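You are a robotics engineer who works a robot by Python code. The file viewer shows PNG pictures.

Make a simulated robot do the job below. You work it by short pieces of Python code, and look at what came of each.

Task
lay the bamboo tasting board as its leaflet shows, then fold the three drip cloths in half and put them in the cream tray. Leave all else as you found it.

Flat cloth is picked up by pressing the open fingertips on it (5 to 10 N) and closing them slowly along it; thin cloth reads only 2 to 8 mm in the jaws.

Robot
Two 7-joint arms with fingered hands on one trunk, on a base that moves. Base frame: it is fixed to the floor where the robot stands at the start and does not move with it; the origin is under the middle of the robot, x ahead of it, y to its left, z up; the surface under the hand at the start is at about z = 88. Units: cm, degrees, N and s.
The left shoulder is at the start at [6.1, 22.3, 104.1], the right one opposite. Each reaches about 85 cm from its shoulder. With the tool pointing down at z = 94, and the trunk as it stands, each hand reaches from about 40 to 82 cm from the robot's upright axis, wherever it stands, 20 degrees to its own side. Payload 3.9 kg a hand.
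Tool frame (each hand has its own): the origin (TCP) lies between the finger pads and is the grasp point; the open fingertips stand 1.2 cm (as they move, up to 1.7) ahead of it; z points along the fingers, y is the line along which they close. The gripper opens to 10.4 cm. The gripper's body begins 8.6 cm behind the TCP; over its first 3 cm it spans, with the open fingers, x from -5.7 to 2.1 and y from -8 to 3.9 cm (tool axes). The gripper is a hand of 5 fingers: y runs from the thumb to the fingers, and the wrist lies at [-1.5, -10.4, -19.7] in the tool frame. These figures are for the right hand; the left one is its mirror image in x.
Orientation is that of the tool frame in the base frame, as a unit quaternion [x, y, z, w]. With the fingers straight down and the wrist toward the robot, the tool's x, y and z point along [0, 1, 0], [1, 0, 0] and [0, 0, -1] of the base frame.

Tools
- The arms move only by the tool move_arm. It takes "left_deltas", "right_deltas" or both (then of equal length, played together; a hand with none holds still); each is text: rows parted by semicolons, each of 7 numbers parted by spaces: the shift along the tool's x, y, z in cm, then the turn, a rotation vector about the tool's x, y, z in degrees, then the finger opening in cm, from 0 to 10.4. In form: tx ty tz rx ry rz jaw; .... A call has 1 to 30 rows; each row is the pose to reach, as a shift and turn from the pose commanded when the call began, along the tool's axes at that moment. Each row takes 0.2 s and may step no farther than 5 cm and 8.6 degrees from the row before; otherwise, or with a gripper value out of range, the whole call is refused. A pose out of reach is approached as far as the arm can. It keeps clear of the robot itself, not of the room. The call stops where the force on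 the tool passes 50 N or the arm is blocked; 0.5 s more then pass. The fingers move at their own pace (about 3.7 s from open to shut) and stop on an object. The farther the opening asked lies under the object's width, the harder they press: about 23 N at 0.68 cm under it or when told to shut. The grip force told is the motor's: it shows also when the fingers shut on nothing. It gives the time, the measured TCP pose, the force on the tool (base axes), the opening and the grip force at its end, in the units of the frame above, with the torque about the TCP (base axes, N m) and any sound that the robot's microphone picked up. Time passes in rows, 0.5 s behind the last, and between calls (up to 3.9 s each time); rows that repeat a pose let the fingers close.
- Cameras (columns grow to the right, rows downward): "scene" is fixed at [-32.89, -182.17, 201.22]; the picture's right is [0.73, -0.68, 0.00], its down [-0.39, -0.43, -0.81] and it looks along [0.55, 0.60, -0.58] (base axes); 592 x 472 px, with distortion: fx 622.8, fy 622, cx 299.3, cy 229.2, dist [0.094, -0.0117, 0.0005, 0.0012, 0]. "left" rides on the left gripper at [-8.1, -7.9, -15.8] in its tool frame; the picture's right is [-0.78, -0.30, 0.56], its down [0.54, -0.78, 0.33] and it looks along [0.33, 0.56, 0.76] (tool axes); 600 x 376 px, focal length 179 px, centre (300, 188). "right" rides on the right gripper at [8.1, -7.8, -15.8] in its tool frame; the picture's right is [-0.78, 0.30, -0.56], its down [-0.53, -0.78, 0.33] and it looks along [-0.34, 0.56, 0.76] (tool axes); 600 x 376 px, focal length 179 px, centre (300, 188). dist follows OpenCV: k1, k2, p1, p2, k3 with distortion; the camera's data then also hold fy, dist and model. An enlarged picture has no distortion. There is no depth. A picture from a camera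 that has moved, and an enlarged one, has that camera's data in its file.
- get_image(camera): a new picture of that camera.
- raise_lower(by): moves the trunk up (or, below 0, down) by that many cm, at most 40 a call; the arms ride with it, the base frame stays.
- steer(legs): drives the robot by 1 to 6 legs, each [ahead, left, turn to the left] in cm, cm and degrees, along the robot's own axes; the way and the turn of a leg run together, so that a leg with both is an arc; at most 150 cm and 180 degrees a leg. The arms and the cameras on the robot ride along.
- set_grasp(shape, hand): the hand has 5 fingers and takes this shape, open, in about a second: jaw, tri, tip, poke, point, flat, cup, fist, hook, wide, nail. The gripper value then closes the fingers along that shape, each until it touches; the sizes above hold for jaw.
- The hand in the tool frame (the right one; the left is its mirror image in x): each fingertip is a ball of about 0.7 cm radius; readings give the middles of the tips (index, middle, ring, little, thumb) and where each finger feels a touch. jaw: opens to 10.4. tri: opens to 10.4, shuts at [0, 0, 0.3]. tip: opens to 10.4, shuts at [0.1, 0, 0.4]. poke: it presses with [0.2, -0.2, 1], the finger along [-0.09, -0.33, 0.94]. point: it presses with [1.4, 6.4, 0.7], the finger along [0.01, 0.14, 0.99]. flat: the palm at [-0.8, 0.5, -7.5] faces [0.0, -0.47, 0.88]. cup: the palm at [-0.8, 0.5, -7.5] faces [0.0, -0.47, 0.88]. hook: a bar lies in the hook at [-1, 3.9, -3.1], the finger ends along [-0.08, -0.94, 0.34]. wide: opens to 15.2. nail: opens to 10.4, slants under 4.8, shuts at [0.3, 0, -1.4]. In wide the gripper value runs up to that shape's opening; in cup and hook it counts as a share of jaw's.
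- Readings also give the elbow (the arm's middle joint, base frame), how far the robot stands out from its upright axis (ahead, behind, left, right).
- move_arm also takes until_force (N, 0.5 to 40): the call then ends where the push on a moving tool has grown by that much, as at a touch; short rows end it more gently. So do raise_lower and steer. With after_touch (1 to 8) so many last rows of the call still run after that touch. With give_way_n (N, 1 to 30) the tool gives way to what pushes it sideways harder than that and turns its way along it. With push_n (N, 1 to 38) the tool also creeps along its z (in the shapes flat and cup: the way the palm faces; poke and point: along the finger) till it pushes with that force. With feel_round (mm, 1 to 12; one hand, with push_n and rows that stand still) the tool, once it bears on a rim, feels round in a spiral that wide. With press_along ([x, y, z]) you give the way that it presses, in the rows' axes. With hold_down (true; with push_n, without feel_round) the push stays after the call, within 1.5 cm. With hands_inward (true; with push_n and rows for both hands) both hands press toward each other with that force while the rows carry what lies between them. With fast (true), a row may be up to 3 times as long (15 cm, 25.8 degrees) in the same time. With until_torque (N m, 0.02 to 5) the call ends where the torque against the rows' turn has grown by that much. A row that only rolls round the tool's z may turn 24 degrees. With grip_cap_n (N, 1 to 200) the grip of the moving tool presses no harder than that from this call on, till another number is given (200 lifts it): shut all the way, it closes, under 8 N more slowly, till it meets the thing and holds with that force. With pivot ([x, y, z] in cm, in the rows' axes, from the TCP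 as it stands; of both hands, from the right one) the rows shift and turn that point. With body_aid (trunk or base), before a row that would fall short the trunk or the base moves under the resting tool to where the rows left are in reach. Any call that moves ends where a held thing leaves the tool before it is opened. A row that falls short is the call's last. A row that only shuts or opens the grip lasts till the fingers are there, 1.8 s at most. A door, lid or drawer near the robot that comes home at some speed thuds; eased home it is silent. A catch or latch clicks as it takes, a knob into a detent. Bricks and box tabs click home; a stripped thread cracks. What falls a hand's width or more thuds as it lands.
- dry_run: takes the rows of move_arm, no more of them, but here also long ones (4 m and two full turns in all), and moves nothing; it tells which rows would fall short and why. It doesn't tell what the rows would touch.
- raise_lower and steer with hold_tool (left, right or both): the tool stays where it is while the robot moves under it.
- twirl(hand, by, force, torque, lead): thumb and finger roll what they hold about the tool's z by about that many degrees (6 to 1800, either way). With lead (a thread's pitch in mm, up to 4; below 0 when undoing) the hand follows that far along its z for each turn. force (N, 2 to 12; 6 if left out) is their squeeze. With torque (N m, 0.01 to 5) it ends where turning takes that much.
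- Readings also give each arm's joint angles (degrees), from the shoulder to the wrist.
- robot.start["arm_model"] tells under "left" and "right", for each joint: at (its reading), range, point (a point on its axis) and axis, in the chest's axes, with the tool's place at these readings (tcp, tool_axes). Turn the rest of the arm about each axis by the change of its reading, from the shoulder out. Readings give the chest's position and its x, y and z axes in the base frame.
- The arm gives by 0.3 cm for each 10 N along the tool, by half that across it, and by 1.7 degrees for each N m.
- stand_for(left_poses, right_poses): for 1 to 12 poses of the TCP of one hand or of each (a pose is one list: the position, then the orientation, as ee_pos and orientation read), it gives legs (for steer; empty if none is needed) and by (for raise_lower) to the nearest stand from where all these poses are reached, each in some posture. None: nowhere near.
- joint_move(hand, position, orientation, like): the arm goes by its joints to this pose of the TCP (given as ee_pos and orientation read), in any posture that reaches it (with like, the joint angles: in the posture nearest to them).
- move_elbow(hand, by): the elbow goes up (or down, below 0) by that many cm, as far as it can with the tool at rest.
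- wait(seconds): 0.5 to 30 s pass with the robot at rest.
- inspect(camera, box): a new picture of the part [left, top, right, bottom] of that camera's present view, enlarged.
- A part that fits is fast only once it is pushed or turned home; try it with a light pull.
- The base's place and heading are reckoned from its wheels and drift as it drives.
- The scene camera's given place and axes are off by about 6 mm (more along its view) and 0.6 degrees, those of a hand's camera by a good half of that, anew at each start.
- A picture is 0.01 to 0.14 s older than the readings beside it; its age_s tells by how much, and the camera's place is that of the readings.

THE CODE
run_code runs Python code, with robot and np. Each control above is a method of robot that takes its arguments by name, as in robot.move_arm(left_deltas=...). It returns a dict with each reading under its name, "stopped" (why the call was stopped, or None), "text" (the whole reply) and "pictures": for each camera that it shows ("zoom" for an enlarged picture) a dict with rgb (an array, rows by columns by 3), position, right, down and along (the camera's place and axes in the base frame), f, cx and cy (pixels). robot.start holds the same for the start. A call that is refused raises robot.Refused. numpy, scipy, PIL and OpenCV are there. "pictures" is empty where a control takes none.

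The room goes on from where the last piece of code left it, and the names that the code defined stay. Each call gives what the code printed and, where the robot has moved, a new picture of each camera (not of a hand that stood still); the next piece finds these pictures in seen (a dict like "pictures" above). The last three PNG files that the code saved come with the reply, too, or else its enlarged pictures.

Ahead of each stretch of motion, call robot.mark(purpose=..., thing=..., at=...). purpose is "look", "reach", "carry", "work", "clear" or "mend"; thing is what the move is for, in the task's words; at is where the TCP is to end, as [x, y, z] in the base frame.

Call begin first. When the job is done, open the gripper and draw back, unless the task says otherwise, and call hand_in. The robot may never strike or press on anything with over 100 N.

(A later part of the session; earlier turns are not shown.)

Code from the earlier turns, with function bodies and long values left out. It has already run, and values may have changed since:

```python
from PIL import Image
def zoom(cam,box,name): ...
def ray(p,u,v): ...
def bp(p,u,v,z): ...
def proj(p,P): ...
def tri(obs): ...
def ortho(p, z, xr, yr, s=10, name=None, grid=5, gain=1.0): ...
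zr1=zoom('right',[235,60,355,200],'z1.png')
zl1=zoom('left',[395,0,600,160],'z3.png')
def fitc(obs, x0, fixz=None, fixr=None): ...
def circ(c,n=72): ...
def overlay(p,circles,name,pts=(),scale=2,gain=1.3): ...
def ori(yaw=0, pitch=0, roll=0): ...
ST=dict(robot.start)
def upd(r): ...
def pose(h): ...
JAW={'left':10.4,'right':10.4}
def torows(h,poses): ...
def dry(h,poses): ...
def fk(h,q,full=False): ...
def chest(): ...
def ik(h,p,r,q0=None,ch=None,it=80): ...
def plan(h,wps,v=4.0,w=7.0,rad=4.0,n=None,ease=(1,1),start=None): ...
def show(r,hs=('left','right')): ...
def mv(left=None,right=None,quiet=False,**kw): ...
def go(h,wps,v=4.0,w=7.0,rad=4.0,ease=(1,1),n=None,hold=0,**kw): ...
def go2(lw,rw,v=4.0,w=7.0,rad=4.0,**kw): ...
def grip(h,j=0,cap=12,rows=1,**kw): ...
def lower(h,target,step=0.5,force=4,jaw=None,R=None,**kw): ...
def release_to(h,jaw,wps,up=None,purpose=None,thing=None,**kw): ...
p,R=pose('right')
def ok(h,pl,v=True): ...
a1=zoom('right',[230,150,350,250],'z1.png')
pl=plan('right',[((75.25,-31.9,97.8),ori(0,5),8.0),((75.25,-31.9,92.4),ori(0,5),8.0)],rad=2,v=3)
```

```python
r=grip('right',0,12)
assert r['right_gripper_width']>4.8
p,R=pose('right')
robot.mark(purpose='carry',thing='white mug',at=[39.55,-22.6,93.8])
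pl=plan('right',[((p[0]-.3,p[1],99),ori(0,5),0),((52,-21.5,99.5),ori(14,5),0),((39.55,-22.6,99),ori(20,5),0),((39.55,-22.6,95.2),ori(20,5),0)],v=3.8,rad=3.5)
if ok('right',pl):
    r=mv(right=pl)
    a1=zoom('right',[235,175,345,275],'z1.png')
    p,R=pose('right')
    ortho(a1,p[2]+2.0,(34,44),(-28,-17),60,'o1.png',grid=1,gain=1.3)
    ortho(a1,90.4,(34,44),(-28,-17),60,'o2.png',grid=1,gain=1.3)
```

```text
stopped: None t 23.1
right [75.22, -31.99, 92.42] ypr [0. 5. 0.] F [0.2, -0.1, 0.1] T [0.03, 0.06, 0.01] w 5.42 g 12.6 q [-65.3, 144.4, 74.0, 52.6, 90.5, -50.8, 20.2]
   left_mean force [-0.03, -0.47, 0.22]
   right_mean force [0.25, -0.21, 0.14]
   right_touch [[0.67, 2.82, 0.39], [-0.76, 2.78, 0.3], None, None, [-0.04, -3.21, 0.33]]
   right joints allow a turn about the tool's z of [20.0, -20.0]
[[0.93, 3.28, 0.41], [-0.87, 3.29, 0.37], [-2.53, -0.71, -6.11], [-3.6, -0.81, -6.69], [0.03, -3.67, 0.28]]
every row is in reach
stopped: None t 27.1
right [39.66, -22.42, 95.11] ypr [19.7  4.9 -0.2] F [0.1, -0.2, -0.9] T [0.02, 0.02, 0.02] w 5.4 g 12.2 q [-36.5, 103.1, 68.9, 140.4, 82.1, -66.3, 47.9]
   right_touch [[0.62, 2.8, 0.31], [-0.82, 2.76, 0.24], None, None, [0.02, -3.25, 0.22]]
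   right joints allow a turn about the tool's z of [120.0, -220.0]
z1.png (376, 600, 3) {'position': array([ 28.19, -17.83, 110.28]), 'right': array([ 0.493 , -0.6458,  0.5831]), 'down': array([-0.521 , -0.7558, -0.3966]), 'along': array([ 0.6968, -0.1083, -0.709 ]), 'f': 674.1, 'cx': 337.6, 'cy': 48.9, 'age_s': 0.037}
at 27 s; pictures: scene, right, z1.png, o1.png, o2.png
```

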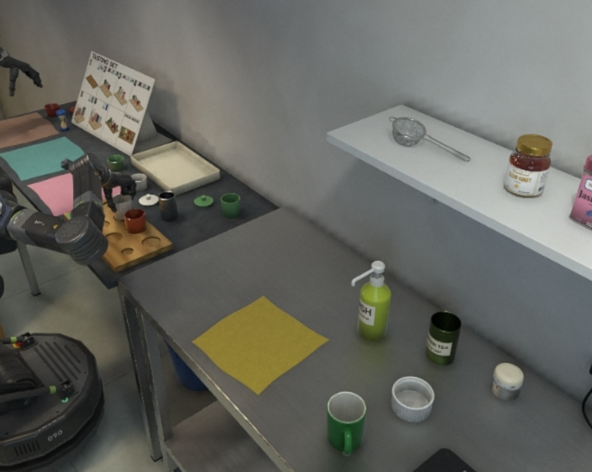

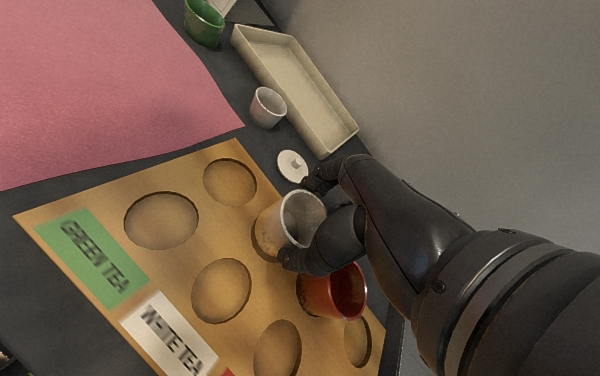

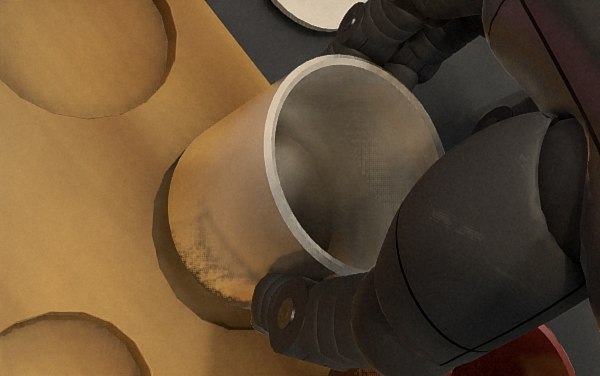

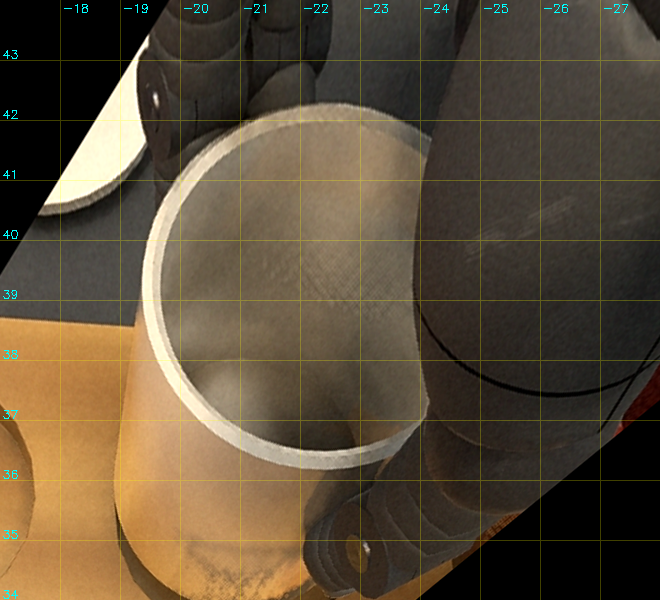

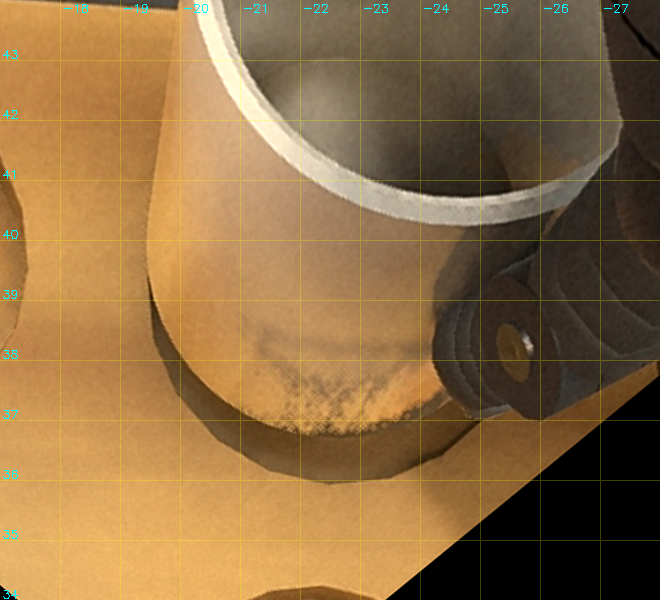

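```python
print(ST['right_elbow'])
r=lower('right',(39.46,-22.70,93.3),0.4,3,R=ori(20,5.3))
a1=zoom('right',[235,175,345,275],'z1.png')
ortho(a1,90.4,(34,44),(-28,-17),60,'o2.png',grid=1,gain=1.3)
print(ST['right_elbow'])
```

```text
[13.4, -53.8, 109.8]
stopped: stopped in row 5 (right hand): the force on the tool changed by as much as was asked; the commanded pose now lies on the row's line, as far along as the tool got t 28.8
right [39.42, -22.65, 93.83] ypr [19.8  5.3 -0. ] F [0.0, 0.0, 0.7] T [-0.01, 0.04, 0.01] w 5.35 g 12.0 q [-37.4, 101.4, 67.2, 141.8, 79.4, -65.0, 48.2]
   right_touch [[0.7, 2.8, 0.28], [-0.86, 2.8, 0.41], None, None, [0.03, -3.19, 0.33]]
   right joints allow a turn about the tool's z of [10.0, -220.0]
   stopped in row 5 (right hand) the force on the tool changed by as much as was asked; the commanded pose now lies on the row's line, as far along as the tool got
z1.png (376, 600, 3) {'position': array([ 27.9 , -18.14, 108.96]), 'right': array([ 0.4904, -0.6484,  0.5822]), 'down': array([-0.5196, -0.7539, -0.402 ]), 'along': array([ 0.6996, -0.1054, -0.7067]), 'f': 674.1, 'cx': 337.6, 'cy': 48.9, 'age_s': 0.026}
[12.8, -54.1, 109.1]
at 29 s; pictures: scene, right, z1.png, o2.png
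```

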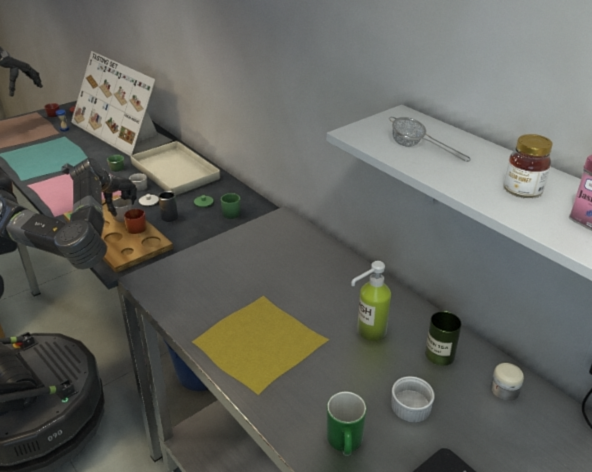

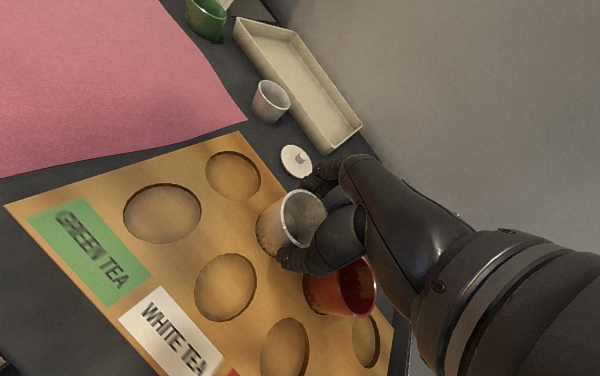

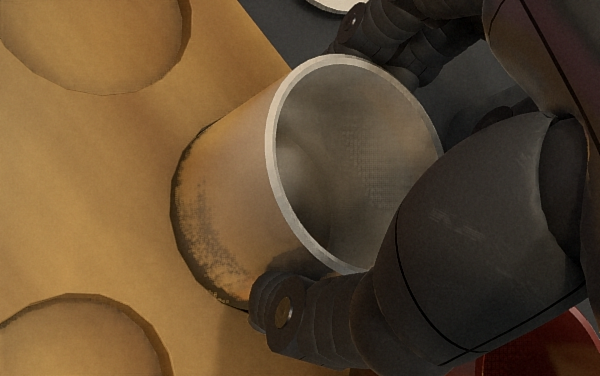

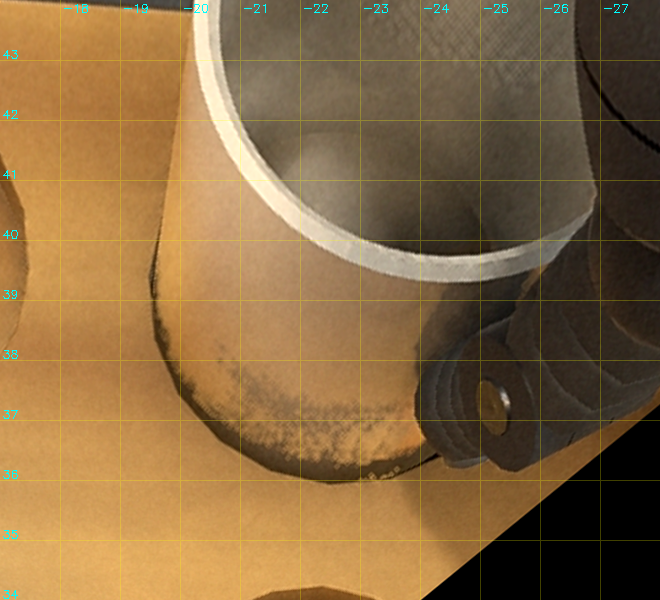

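```python
p,R=pose('right')
G=(67.35,-41.8)
pl=plan('right',[((p[0],p[1],101),ori(20,5),8.0),((G[0],G[1],101),ori(0),8.0),((G[0],G[1],92.4),ori(0),8.0)],rad=3.5)
chk=ok('right',pl+[(np.array(q),ori(y),8) for q,y in [((G[0],G[1],102.5),0),((40,-14.1,102.5),25),((40,-14.1,93.5),25)]])
if chk:
    robot.mark(purpose='clear',thing='white mug',at=[p[0],p[1],101])
    r=grip('right',8.0,12)
    robot.mark(purpose='reach',thing='green mug',at=[G[0],G[1],92.4])
    r=mv(right=pl)
```

```text
every row is in reach
stopped: None t 30.3
right [39.43, -22.67, 93.82] ypr [19.8  5.3 -0. ] F [-0.1, -0.2, 0.1] T [0.01, 0.0, 0.01] w 8.1 g 0.0 q [-37.4, 101.3, 67.2, 141.8, 79.2, -64.9, 48.2]
   left_mean force [0.59, -0.45, -0.24]
   right_mean force [-0.01, -0.06, 0.44]
   right joints allow a turn about the tool's z of [10.0, -220.0]
[[0.92, 4.6, 0.38], [-0.82, 4.72, 0.46], [-2.56, -0.7, -5.71], [-3.64, -0.85, -6.33], [0.03, -4.91, 0.3]]
stopped: None t 34.2
right [67.37, -41.71, 92.41] ypr [0.2 0.  0.3] F [0.0, 0.0, 0.3] T [-0.01, 0.02, 0.01] w 8.11 g 0.0 q [-54.6, 129.4, 60.4, 64.5, 101.4, -51.7, 11.9]
   right joints allow a turn about the tool's z of [70.0, -40.0]
at 34 s; pictures: scene, right
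```

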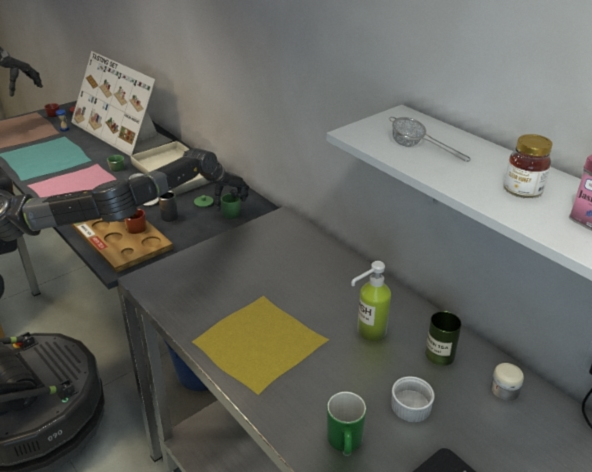

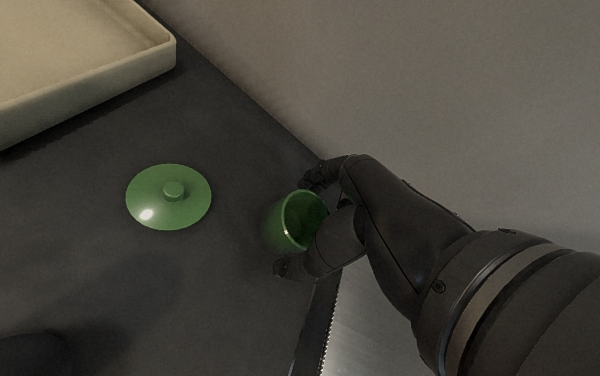

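```python
gl1=zoom('right',[115,150,225,245],'z2.png')
r=grip('right',0,12)
assert r['right_gripper_width']>4.8
p,R=pose('right')
robot.mark(purpose='carry',thing='green mug',at=[39.95,-14.1,93.8])
pl=plan('right',[((p[0],p[1],102.5),ori(0),0),((39.95,-14.1,102.5),ori(25),0),((39.95,-14.1,95.2),ori(25),0)],v=3.8,rad=4)
if ok('right',pl):
    r=mv(right=pl)
    a1=zoom('right',[235,175,345,275],'z1.png')
    p,R=pose('right')
    ortho(a1,p[2]+2.0,(35,45),(-19,-9),60,'o1.png',grid=1,gain=1.3)
    ortho(a1,90.4,(35,45),(-19,-9),60,'o2.png',grid=1,gain=1.3)
    Image.open('z2.png').save('z2.png')
```

```text
z2.png (376, 600, 3) {'position': array([ 59.45, -33.7 , 108.39]), 'right': array([ 0.2971, -0.7787,  0.5525]), 'down': array([-0.7761, -0.534 , -0.3354]), 'along': array([ 0.5562, -0.3291, -0.7631]), 'f': 709.6, 'cx': 814.5, 'cy': 150.4, 'age_s': 0.024}
stopped: None t 36.0
right [67.41, -41.74, 92.36] ypr [ 0.2 -0.1  0.4] F [0.1, 0.1, 0.3] T [-0.01, 0.03, 0.0] w 5.42 g 11.7 q [-54.7, 129.4, 60.5, 64.3, 101.5, -51.7, 11.7]
   left_mean force [0.39, -0.22, -0.27]
   right_mean force [0.04, 0.02, 0.21]
   right_touch [[0.66, 2.94, 0.35], [-0.8, 3.01, 0.42], None, None, [0.03, -3.1, 0.32]]
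   right joints allow a turn about the tool's z of [70.0, -40.0]
[[0.84, 3.39, 0.38], [-0.83, 3.51, 0.39], [-2.46, -0.66, -6.01], [-3.54, -0.72, -6.57], [0.01, -3.56, 0.28]]
every row is in reach
stopped: None t 39.6
right [39.93, -14.03, 95.07] ypr [25.1 -0.1 -0.5] F [-0.1, -0.1, -0.9] T [0.0, 0.01, 0.0] w 5.39 g 12.1 q [-30.9, 125.5, 61.8, 136.5, 86.4, -58.4, 59.1]
   right_touch [[0.75, 2.89, 0.43], [-0.82, 2.98, 0.44], None, None, [-0.03, -3.1, 0.22]]
   right joints allow a turn about the tool's z of [60.0, -150.0]
z1.png (376, 600, 3) {'position': array([ 29.3 ,  -9.88, 110.96]), 'right': array([ 0.595 , -0.5747,  0.562 ]), 'down': array([-0.4775, -0.8151, -0.328 ]), 'along': array([ 0.6465, -0.0732, -0.7593]), 'f': 674.1, 'cx': 337.6, 'cy': 48.9, 'age_s': 0.023}
at 40 s; pictures: scene, right, o1.png, o2.png, z2.png
```

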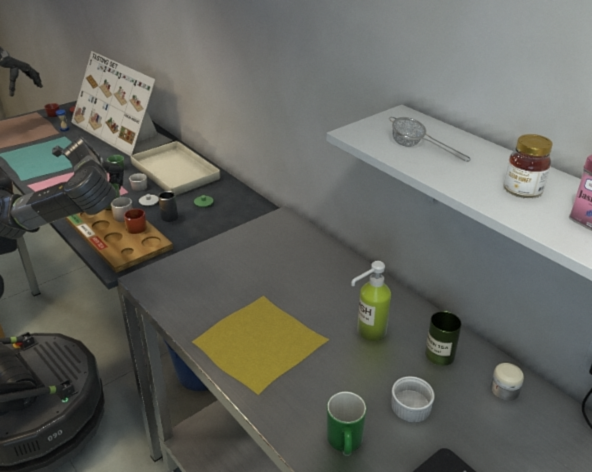

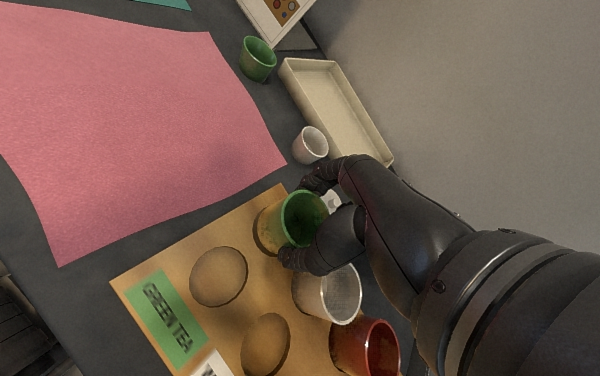

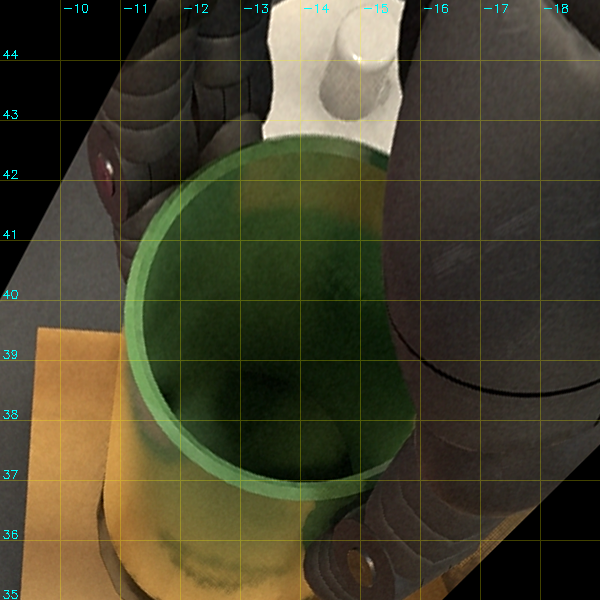

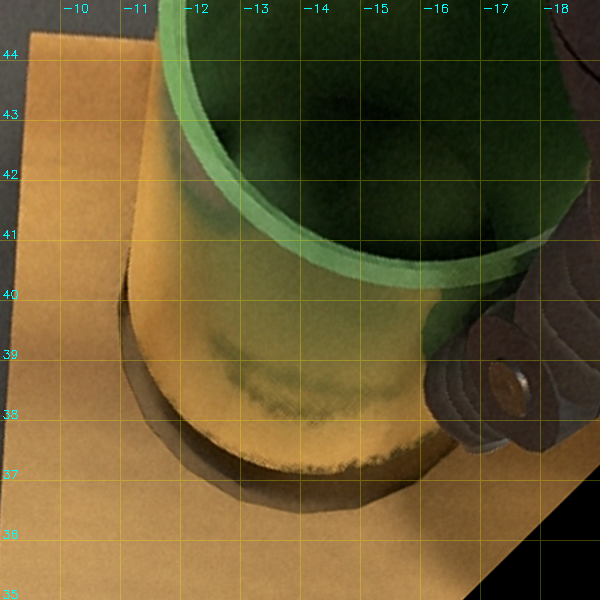

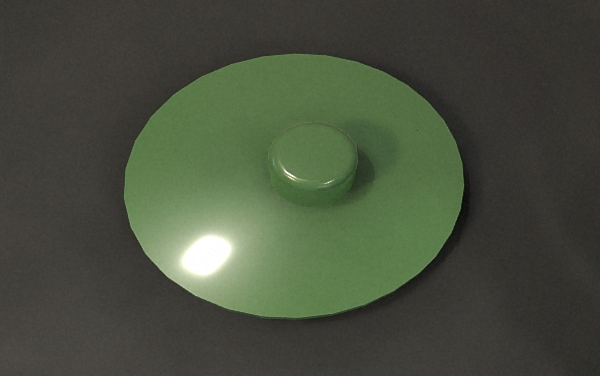

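```python
r=lower('right',(39.83,-14.13,93.3),0.4,3,R=ori(25.1,-0.1,-0.2))
a1=zoom('right',[235,175,345,275],'z1.png')
print('glid',fitc([(gl1,[(124,185),(300,54),(464,180),(295,317),(170,95),(420,93),(418,272),(170,280)]),(zl1,[(225,200),(260,158),(315,145),(350,168),(320,207),(260,224)]),(zr1,[(240,128),(256,115),(285,128),(299,160),(288,172)])],(65,-30,89,3)))
print('gknob',tri([(zr1,277,134),(zl1,288,163),(gl1,314,153)]))
ortho(gl1,90.6,(60,69),(-35,-26),60,'o1.png',grid=1,gain=1.5)
z2=zoom('scene',[130,170,230,240],'z2.png')
```

```text
stopped: stopped in row 5 (right hand): the force on the tool changed by as much as was asked; the commanded pose now lies on the row's line, as far along as the tool got t 41.3
right [39.77, -14.13, 93.77] ypr [25.1 -0.   0.3] F [0.0, -0.2, 0.5] T [0.0, 0.04, 0.01] w 5.39 g 12.1 q [-32.0, 124.8, 60.3, 137.7, 83.6, -57.0, 60.5]
   right_touch [[0.73, 2.85, 0.39], [-0.81, 2.98, 0.43], None, None, [0.09, -3.2, 0.32]]
   right joints allow a turn about the tool's z of [60.0, -150.0]
   stopped in row 5 (right hand) the force on the tool changed by as much as was asked; the commanded pose now lies on the row's line, as far along as the tool got
z1.png (376, 600, 3) {'position': array([ 29.18, -10.17, 109.73]), 'right': array([ 0.5967, -0.5805,  0.554 ]), 'down': array([-0.4784, -0.8116, -0.3353]), 'along': array([ 0.6443, -0.065 , -0.7621]), 'f': 674.1, 'cx': 337.6, 'cy': 48.9, 'age_s': 0.035}
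glid (array([ 64.71, -30.32,  88.92,   3.24]), 0.183)
gknob (array([ 64.7065105 , -30.36135379,  90.45871216]), [array([-0.4,  0.1]), array([-1.3, -1.1]), array([-0.3,  4.3])])
z2.png (476, 592, 3) {'position': array([ -32.89, -182.17,  201.22]), 'right': array([ 0.7349, -0.6782,  0.    ]), 'down': array([-0.3934, -0.4263, -0.8146]), 'along': array([ 0.5524,  0.5986, -0.5801]), 'f': 3720.2, 'cx': 1005.0, 'cy': 382.4, 'age_s': 0.04}
at 41 s; pictures: scene, right, z1.png, o1.png, z2.png
```

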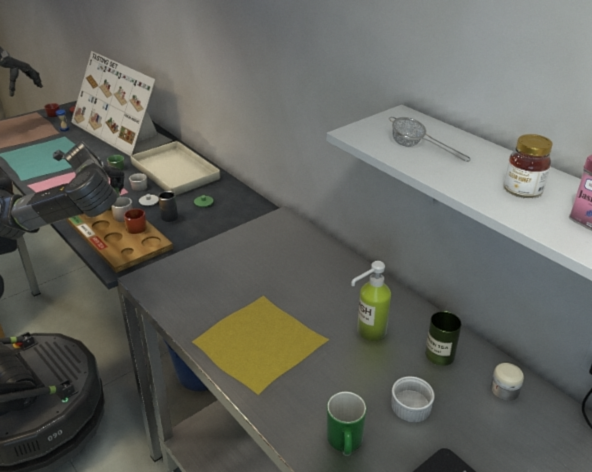

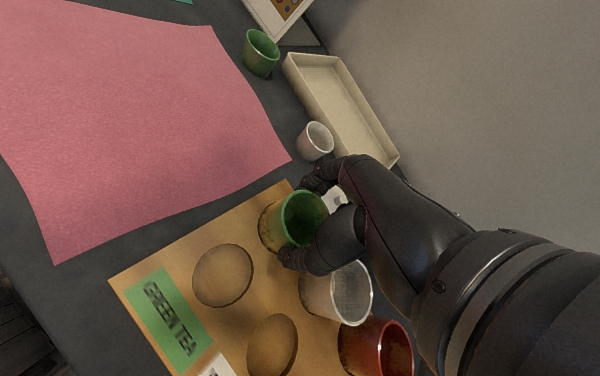

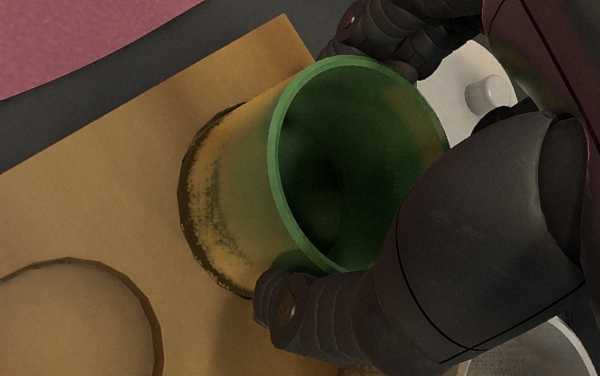

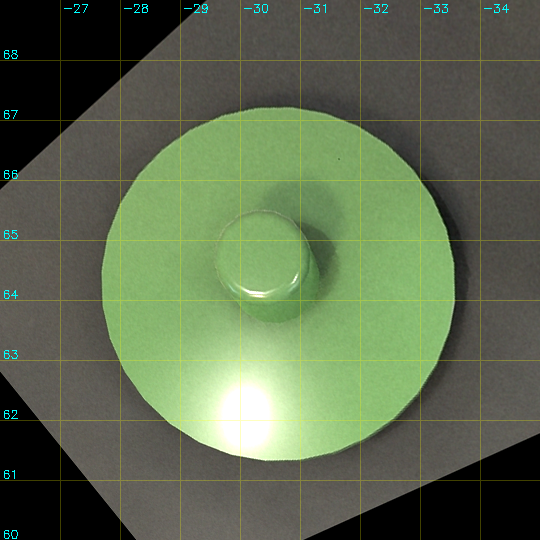

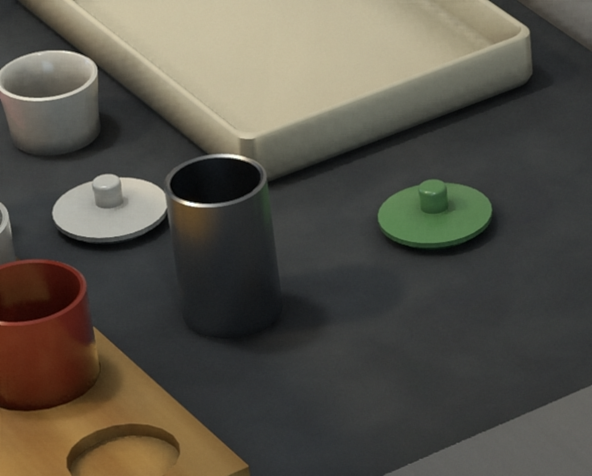

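```python
m1=zoom('right',[270,235,430,376],'z1.png')
ortho(m1,95.8,(33,45),(-36,-18),50,'o1.png',grid=1,gain=1.5)
p,R=pose('right')
L=(51.6,-17.48)
pl=plan('right',[((p[0],p[1],99.5),ori(25),8.0),((L[0],L[1],99.5),ori(10),4.5),((L[0],L[1],94),ori(10),4.5)],rad=3,v=3.5)
if ok('right',pl):
    robot.mark(purpose='clear',thing='green mug',at=[p[0],p[1],99.5])
    r=grip('right',8.0,12)
    robot.mark(purpose='reach',thing='white lid',at=[L[0],L[1],90.6])
    r=mv(right=pl);print(r['right_fingertips'])
    a1=zoom('right',[225,175,345,275],'z2.png')
    ortho(a1,89.0,(47,57),(-22,-12),50,'o2.png',grid=1,gain=1.0)
```

```text
z1.png (376, 600, 3) {'position': array([ 29.18, -10.17, 109.73]), 'right': array([ 0.5967, -0.5805,  0.554 ]), 'down': array([-0.4784, -0.8116, -0.3353]), 'along': array([ 0.6443, -0.065 , -0.7621]), 'f': 478.1, 'cx': 166.7, 'cy': -125.3, 'age_s': 0.035}
every row is in reach
stopped: None t 43.7
right [39.83, -14.21, 93.71] ypr [25.1  0.1  0.2] F [-0.1, 0.1, 0.1] T [-0.01, 0.0, 0.0] w 8.02 g 0.0 q [-32.1, 124.6, 60.2, 137.7, 83.3, -56.9, 60.5]
   left_mean force [0.15, -0.33, -0.07]
   right_mean force [-0.2, -0.13, 0.16]
   right joints allow a turn about the tool's z of [60.0, -150.0]
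[[0.93, 4.66, 0.48], [-0.76, 4.68, 0.44], [-2.46, -0.71, -5.48], [-3.55, -0.76, -6.21], [-0.01, -4.78, 0.36]]
stopped: None t 45.8
right [51.62, -17.43, 93.94] ypr [10.  -0.2 -0.3] F [-0.2, 0.0, 0.2] T [0.0, -0.01, 0.0] w 4.5 g 0.0 q [-36.9, 133.1, 55.8, 116.4, 82.3, -56.2, 61.4]
   right joints allow a turn about the tool's z of [60.0, -120.0]
[[0.85, 2.98, 0.34], [-0.81, 2.86, 0.37], [-2.46, -0.71, -5.48], [-3.69, -0.88, -6.22], [0.03, -3.02, 0.31]]
z2.png (376, 600, 3) {'position': array([ 42.45, -10.72, 109.86]), 'right': array([ 0.4262, -0.7105,  0.56  ]), 'down': array([-0.6735, -0.6624, -0.328 ]), 'along': array([ 0.604 , -0.2373, -0.7608]), 'f': 674.1, 'cx': 356.4, 'cy': 48.9, 'age_s': 0.03}
at 46 s; pictures: scene, right, o1.png, z2.png, o2.png
```

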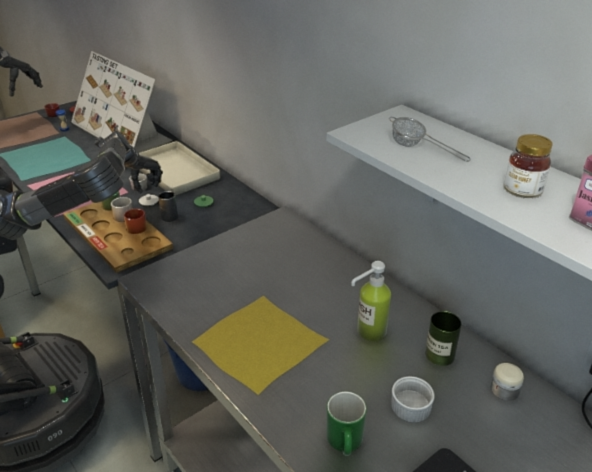

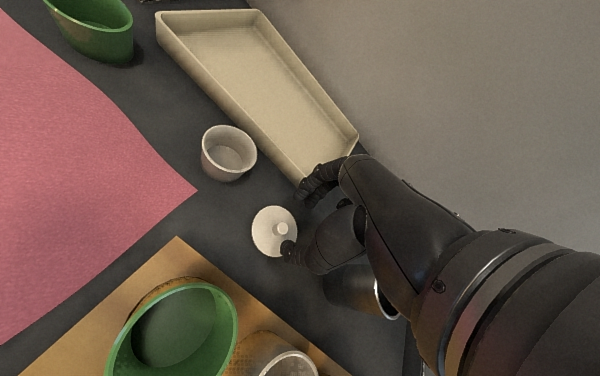

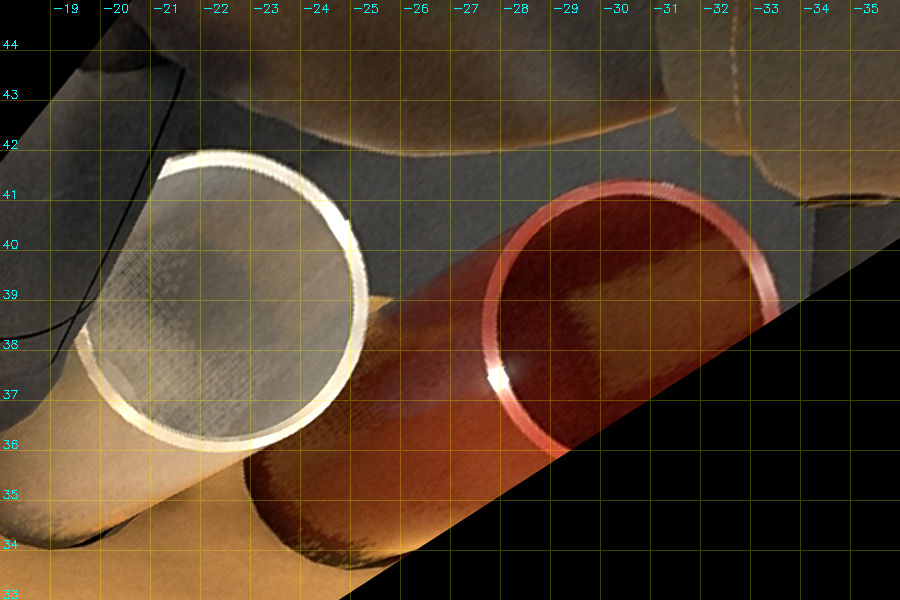

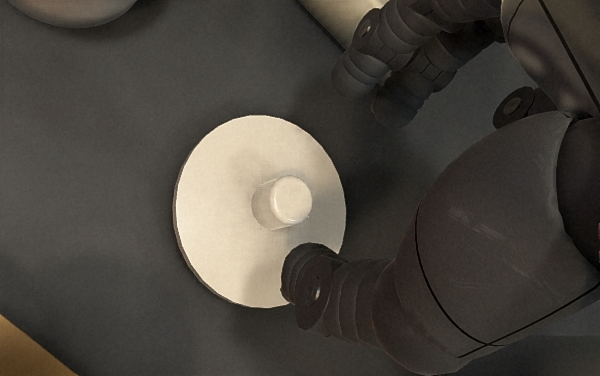

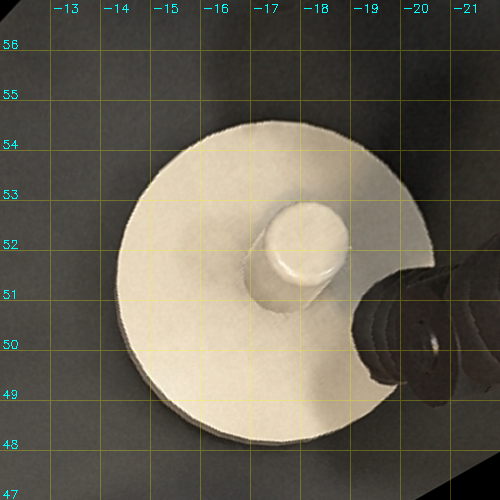

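```python
r=go('right',[((51.5,-17.5,90.55),ori(10),3.6)],v=1.2,until_force=3)
r=grip('right',0,8)
a1=zoom('right',[225,175,345,275],'z2.png')
```

```text
stopped: None t 47.7
right [51.49, -17.59, 90.53] ypr [10.   0.2 -0. ] F [-0.3, -0.1, 0.2] T [0.01, -0.03, 0.0] w 3.27 g 0.0 q [-40.8, 132.2, 54.5, 118.6, 75.4, -54.0, 65.8]
   right joints allow a turn about the tool's z of [60.0, -120.0]
stopped: None t 49.7
right [51.51, -17.55, 90.57] ypr [10.   0.2 -0. ] F [-0.2, -0.2, 0.2] T [-0.01, -0.02, 0.0] w 0.33 g 6.7 q [-40.7, 132.2, 54.6, 118.6, 75.5, -54.0, 65.8]
   left_mean force [0.27, -0.04, 0.29]
   right_mean force [-0.38, -0.07, 0.42]
   right_touch [[0.6, 0.43, 0.51], [-0.55, 0.59, 0.35], None, None, [-0.04, -0.75, 0.39]]
   right joints allow a turn about the tool's z of [60.0, -120.0]
[[0.98, 0.77, 0.53], [-0.93, 0.97, 0.41], [-2.5, -0.75, -6.12], [-3.62, -0.76, -6.67], [-0.14, -1.33, 0.3]]
z2.png (376, 600, 3) {'position': array([ 42.26, -10.93, 106.47]), 'right': array([ 0.4232, -0.7139,  0.5579]), 'down': array([-0.6722, -0.6603, -0.3351]), 'along': array([ 0.6076, -0.2331, -0.7593]), 'f': 674.1, 'cx': 356.4, 'cy': 48.9, 'age_s': 0.026}
at 50 s; pictures: scene, right, z2.png
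```

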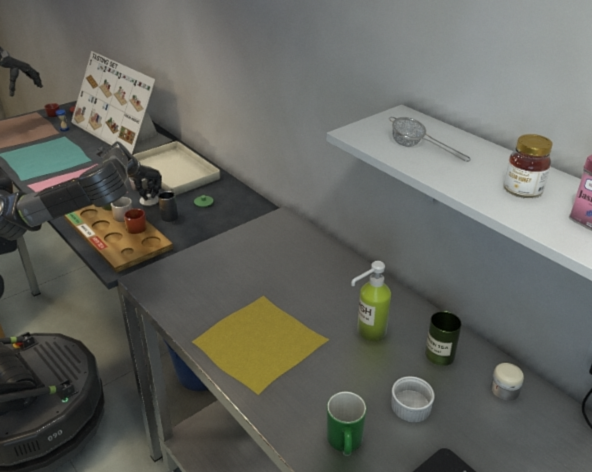

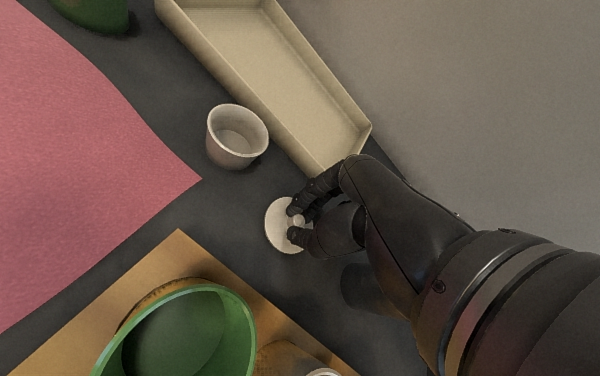

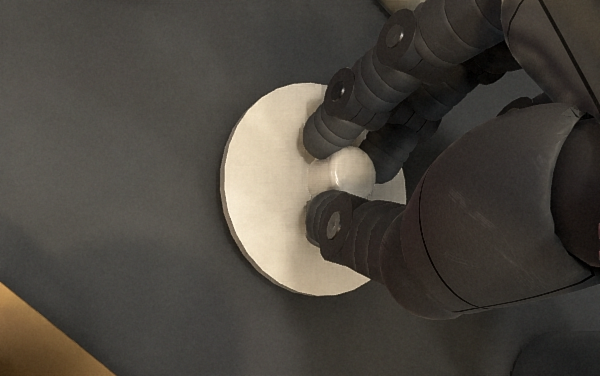

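```python
p,R=pose('right')
robot.mark(purpose='carry',thing='white lid',at=[39.3,-22.6,97.5])
pl=plan('right',[((p[0],p[1],101),ori(10),0),((39.3,-22.6,101),ori(15),0),((39.3,-22.6,99.0),ori(15),0)],v=3.3,rad=3)
if ok('right',pl):
    r=mv(right=pl)
    a1=zoom('right',[235,175,345,275],'z1.png')
    p,R=pose('right')
    ortho(a1,p[2]-1.57,(34,44),(-28,-17),60,'o1.png',grid=1,gain=1.0)
    ortho(a1,95.7,(34,44),(-28,-17),60,'o2.png',grid=1,gain=1.0)
```

```text
every row is in reach
stopped: None t 52.2
right [39.2, -22.64, 99.01] ypr [15.1 -0.3  0. ] F [-0.2, 0.1, -0.5] T [-0.02, -0.03, -0.01] w 0.41 g 8.1 q [-19.1, 110.6, 58.4, 134.7, 94.7, -70.2, 49.5]
   right_touch [[0.54, 0.58, 0.52], [-0.51, 0.57, 0.39], None, None, [-0.01, -0.75, 0.39]]
   right joints allow a turn about the tool's z of [120.0, -190.0]
z1.png (376, 600, 3) {'position': array([ 29.55, -16.85, 114.99]), 'right': array([ 0.4903, -0.6733,  0.5534]), 'down': array([-0.6136, -0.7176, -0.3295]), 'along': array([ 0.619 , -0.1781, -0.765 ]), 'f': 674.1, 'cx': 337.6, 'cy': 48.9, 'age_s': 0.042}
at 52 s; pictures: scene, right, z1.png, o1.png, o2.png
```

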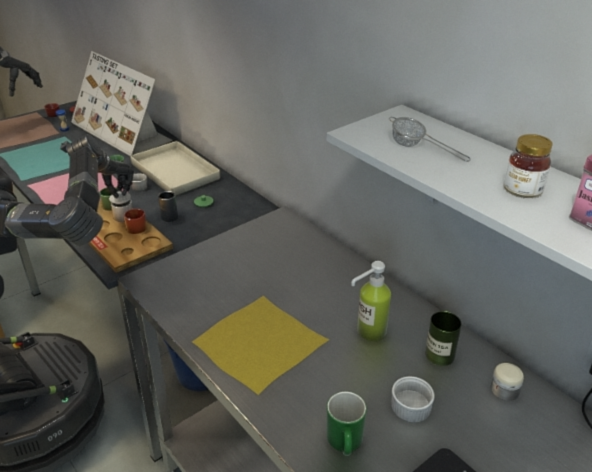

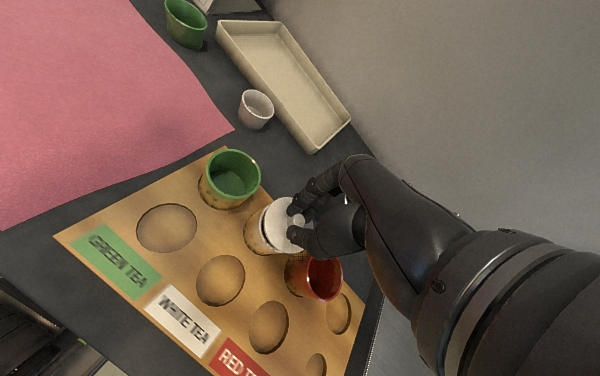

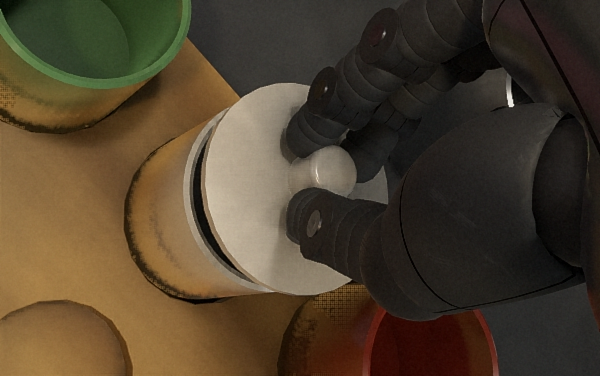

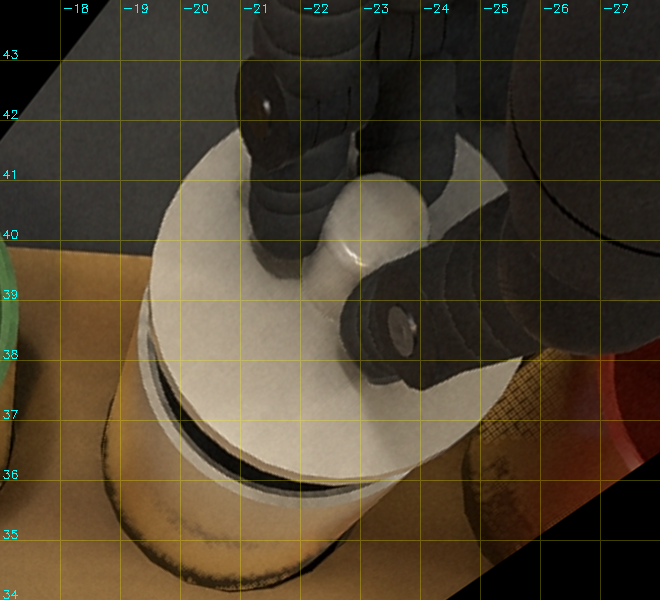

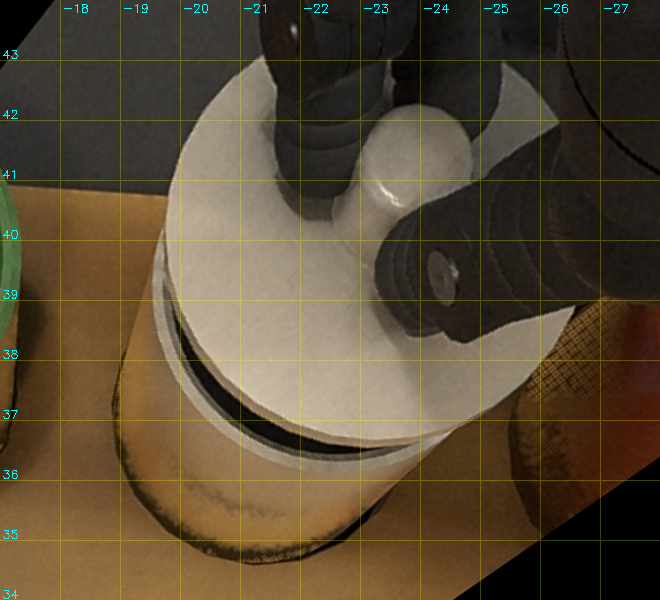

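```python
r=lower('right',(39.17,-22.53,96.9),0.35,2,R=ori(15,0))
a1=zoom('right',[235,175,345,275],'z1.png')
z2=zoom('scene',[90,175,170,240],'z2.png')
```

```text
stopped: stopped in row 7 (right hand): the force on the tool changed by as much as was asked; the commanded pose now lies on the row's line, as far along as the tool got t 54.3
right [39.27, -22.48, 97.35] ypr [15.1  0.3 -0. ] F [0.1, -0.1, 0.0] T [0.01, 0.0, 0.0] w 0.41 g 7.9 q [-22.8, 109.5, 59.2, 136.8, 90.4, -69.1, 51.6]
   right_touch [[0.62, 0.45, 0.47], [-0.56, 0.62, 0.32], None, None, [-0.07, -0.75, 0.31]]
   right joints allow a turn about the tool's z of [120.0, -220.0]
   stopped in row 7 (right hand) the force on the tool changed by as much as was asked; the commanded pose now lies on the row's line, as far along as the tool got
z1.png (376, 600, 3) {'position': array([ 29.43, -16.7 , 113.24]), 'right': array([ 0.4838, -0.6734,  0.559 ]), 'down': array([-0.6097, -0.7176, -0.3366]), 'along': array([ 0.6278, -0.1781, -0.7577]), 'f': 674.1, 'cx': 337.6, 'cy': 48.9, 'age_s': 0.038}
z2.png (476, 592, 3) {'position': array([ -32.89, -182.17,  201.22]), 'right': array([ 0.7349, -0.6782,  0.    ]), 'down': array([-0.3934, -0.4263, -0.8146]), 'along': array([ 0.5524,  0.5986, -0.5801]), 'f': 4578.8, 'cx': 1531.8, 'cy': 397.1, 'age_s': 0.042}
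at 54 s; pictures: scene, right, z1.png, z2.png
```

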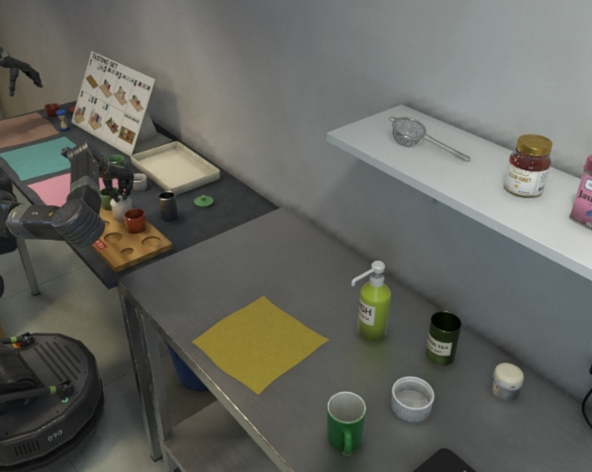

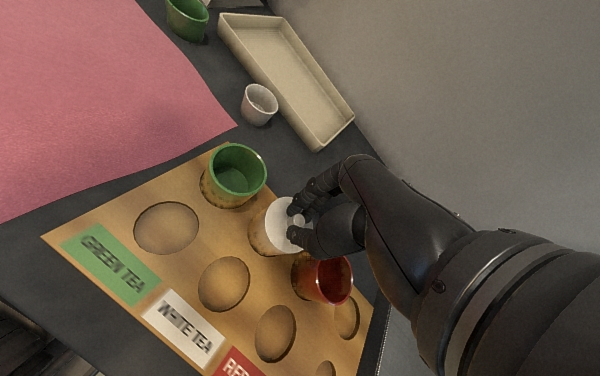

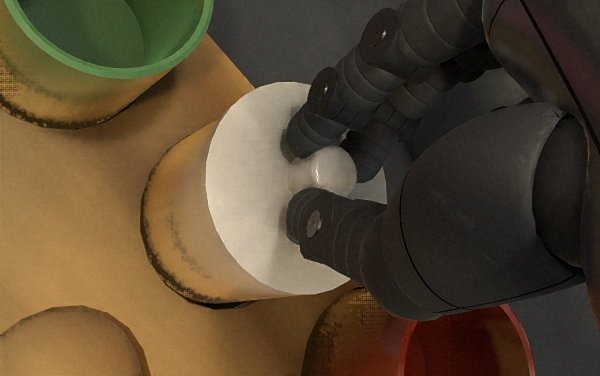

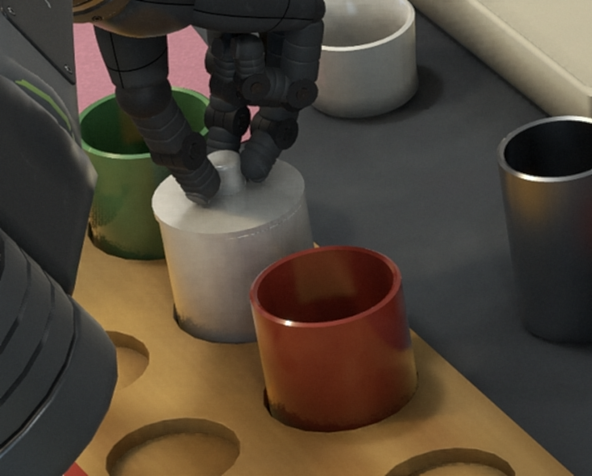

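```python
m2=zoom('right',[190,130,290,220],'z1.png')
ortho(m2,95.65,(35,45),(-19,-9),60,'o1.png',grid=1,gain=1.4)
p,R=pose('right')
L=(64.78,-30.32)
pl=plan('right',[((p[0],p[1],101.5),ori(15),3.8),((L[0],L[1],101.5),ori(0),3.8),((L[0],L[1],92.3),ori(0),3.8)],rad=3.5,v=3.8)
if ok('right',pl):
    robot.mark(purpose='clear',thing='white lid',at=[p[0],p[1],101.5])
    r=grip('right',3.8,8)
    robot.mark(purpose='reach',thing='green lid',at=[L[0],L[1],90.5])
    r=mv(right=pl)
    a1=zoom('right',[225,175,345,275],'z2.png')
    ortho(a1,88.95,(60,70),(-35,-25),50,'o2.png',grid=1,gain=1.4)
```

```text
z1.png (376, 600, 3) {'position': array([ 29.43, -16.7 , 113.24]), 'right': array([ 0.4838, -0.6734,  0.559 ]), 'down': array([-0.6097, -0.7176, -0.3366]), 'along': array([ 0.6278, -0.1781, -0.7577]), 'f': 749.0, 'cx': 550.7, 'cy': 242.3, 'age_s': 0.038}
every row is in reach
stopped: None t 56.0
right [39.26, -22.47, 97.37] ypr [15.1  0.3 -0. ] F [0.0, 0.0, 0.2] T [0.0, 0.01, 0.01] w 3.85 g 0.0 q [-22.7, 109.5, 59.2, 136.8, 90.4, -69.1, 51.6]
   left_mean force [0.14, 0.02, -0.35]
   right_mean force [0.04, -0.1, 0.09]
   right joints allow a turn about the tool's z of [120.0, -220.0]
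[[0.88, 2.64, 0.42], [-0.84, 2.67, 0.37], [-2.46, -0.76, -5.68], [-3.7, -0.78, -6.2], [-0.02, -2.71, 0.37]]
stopped: None t 58.8
right [64.79, -30.43, 92.22] ypr [-0.2 -0.   0. ] F [-0.1, 0.0, 0.0] T [0.01, -0.02, 0.0] w 3.85 g 0.0 q [-48.3, 133.5, 54.9, 83.7, 90.1, -50.7, 38.5]
   right joints allow a turn about the tool's z of [60.0, -80.0]
z2.png (376, 600, 3) {'position': array([ 56.92, -22.27, 108.15]), 'right': array([ 0.2927, -0.777 ,  0.5574]), 'down': array([-0.7792, -0.5317, -0.3319]), 'along': array([ 0.5542, -0.3371, -0.761 ]), 'f': 674.1, 'cx': 356.4, 'cy': 48.9, 'age_s': 0.043}
at 59 s; pictures: scene, right, o1.png, z2.png, o2.png
```

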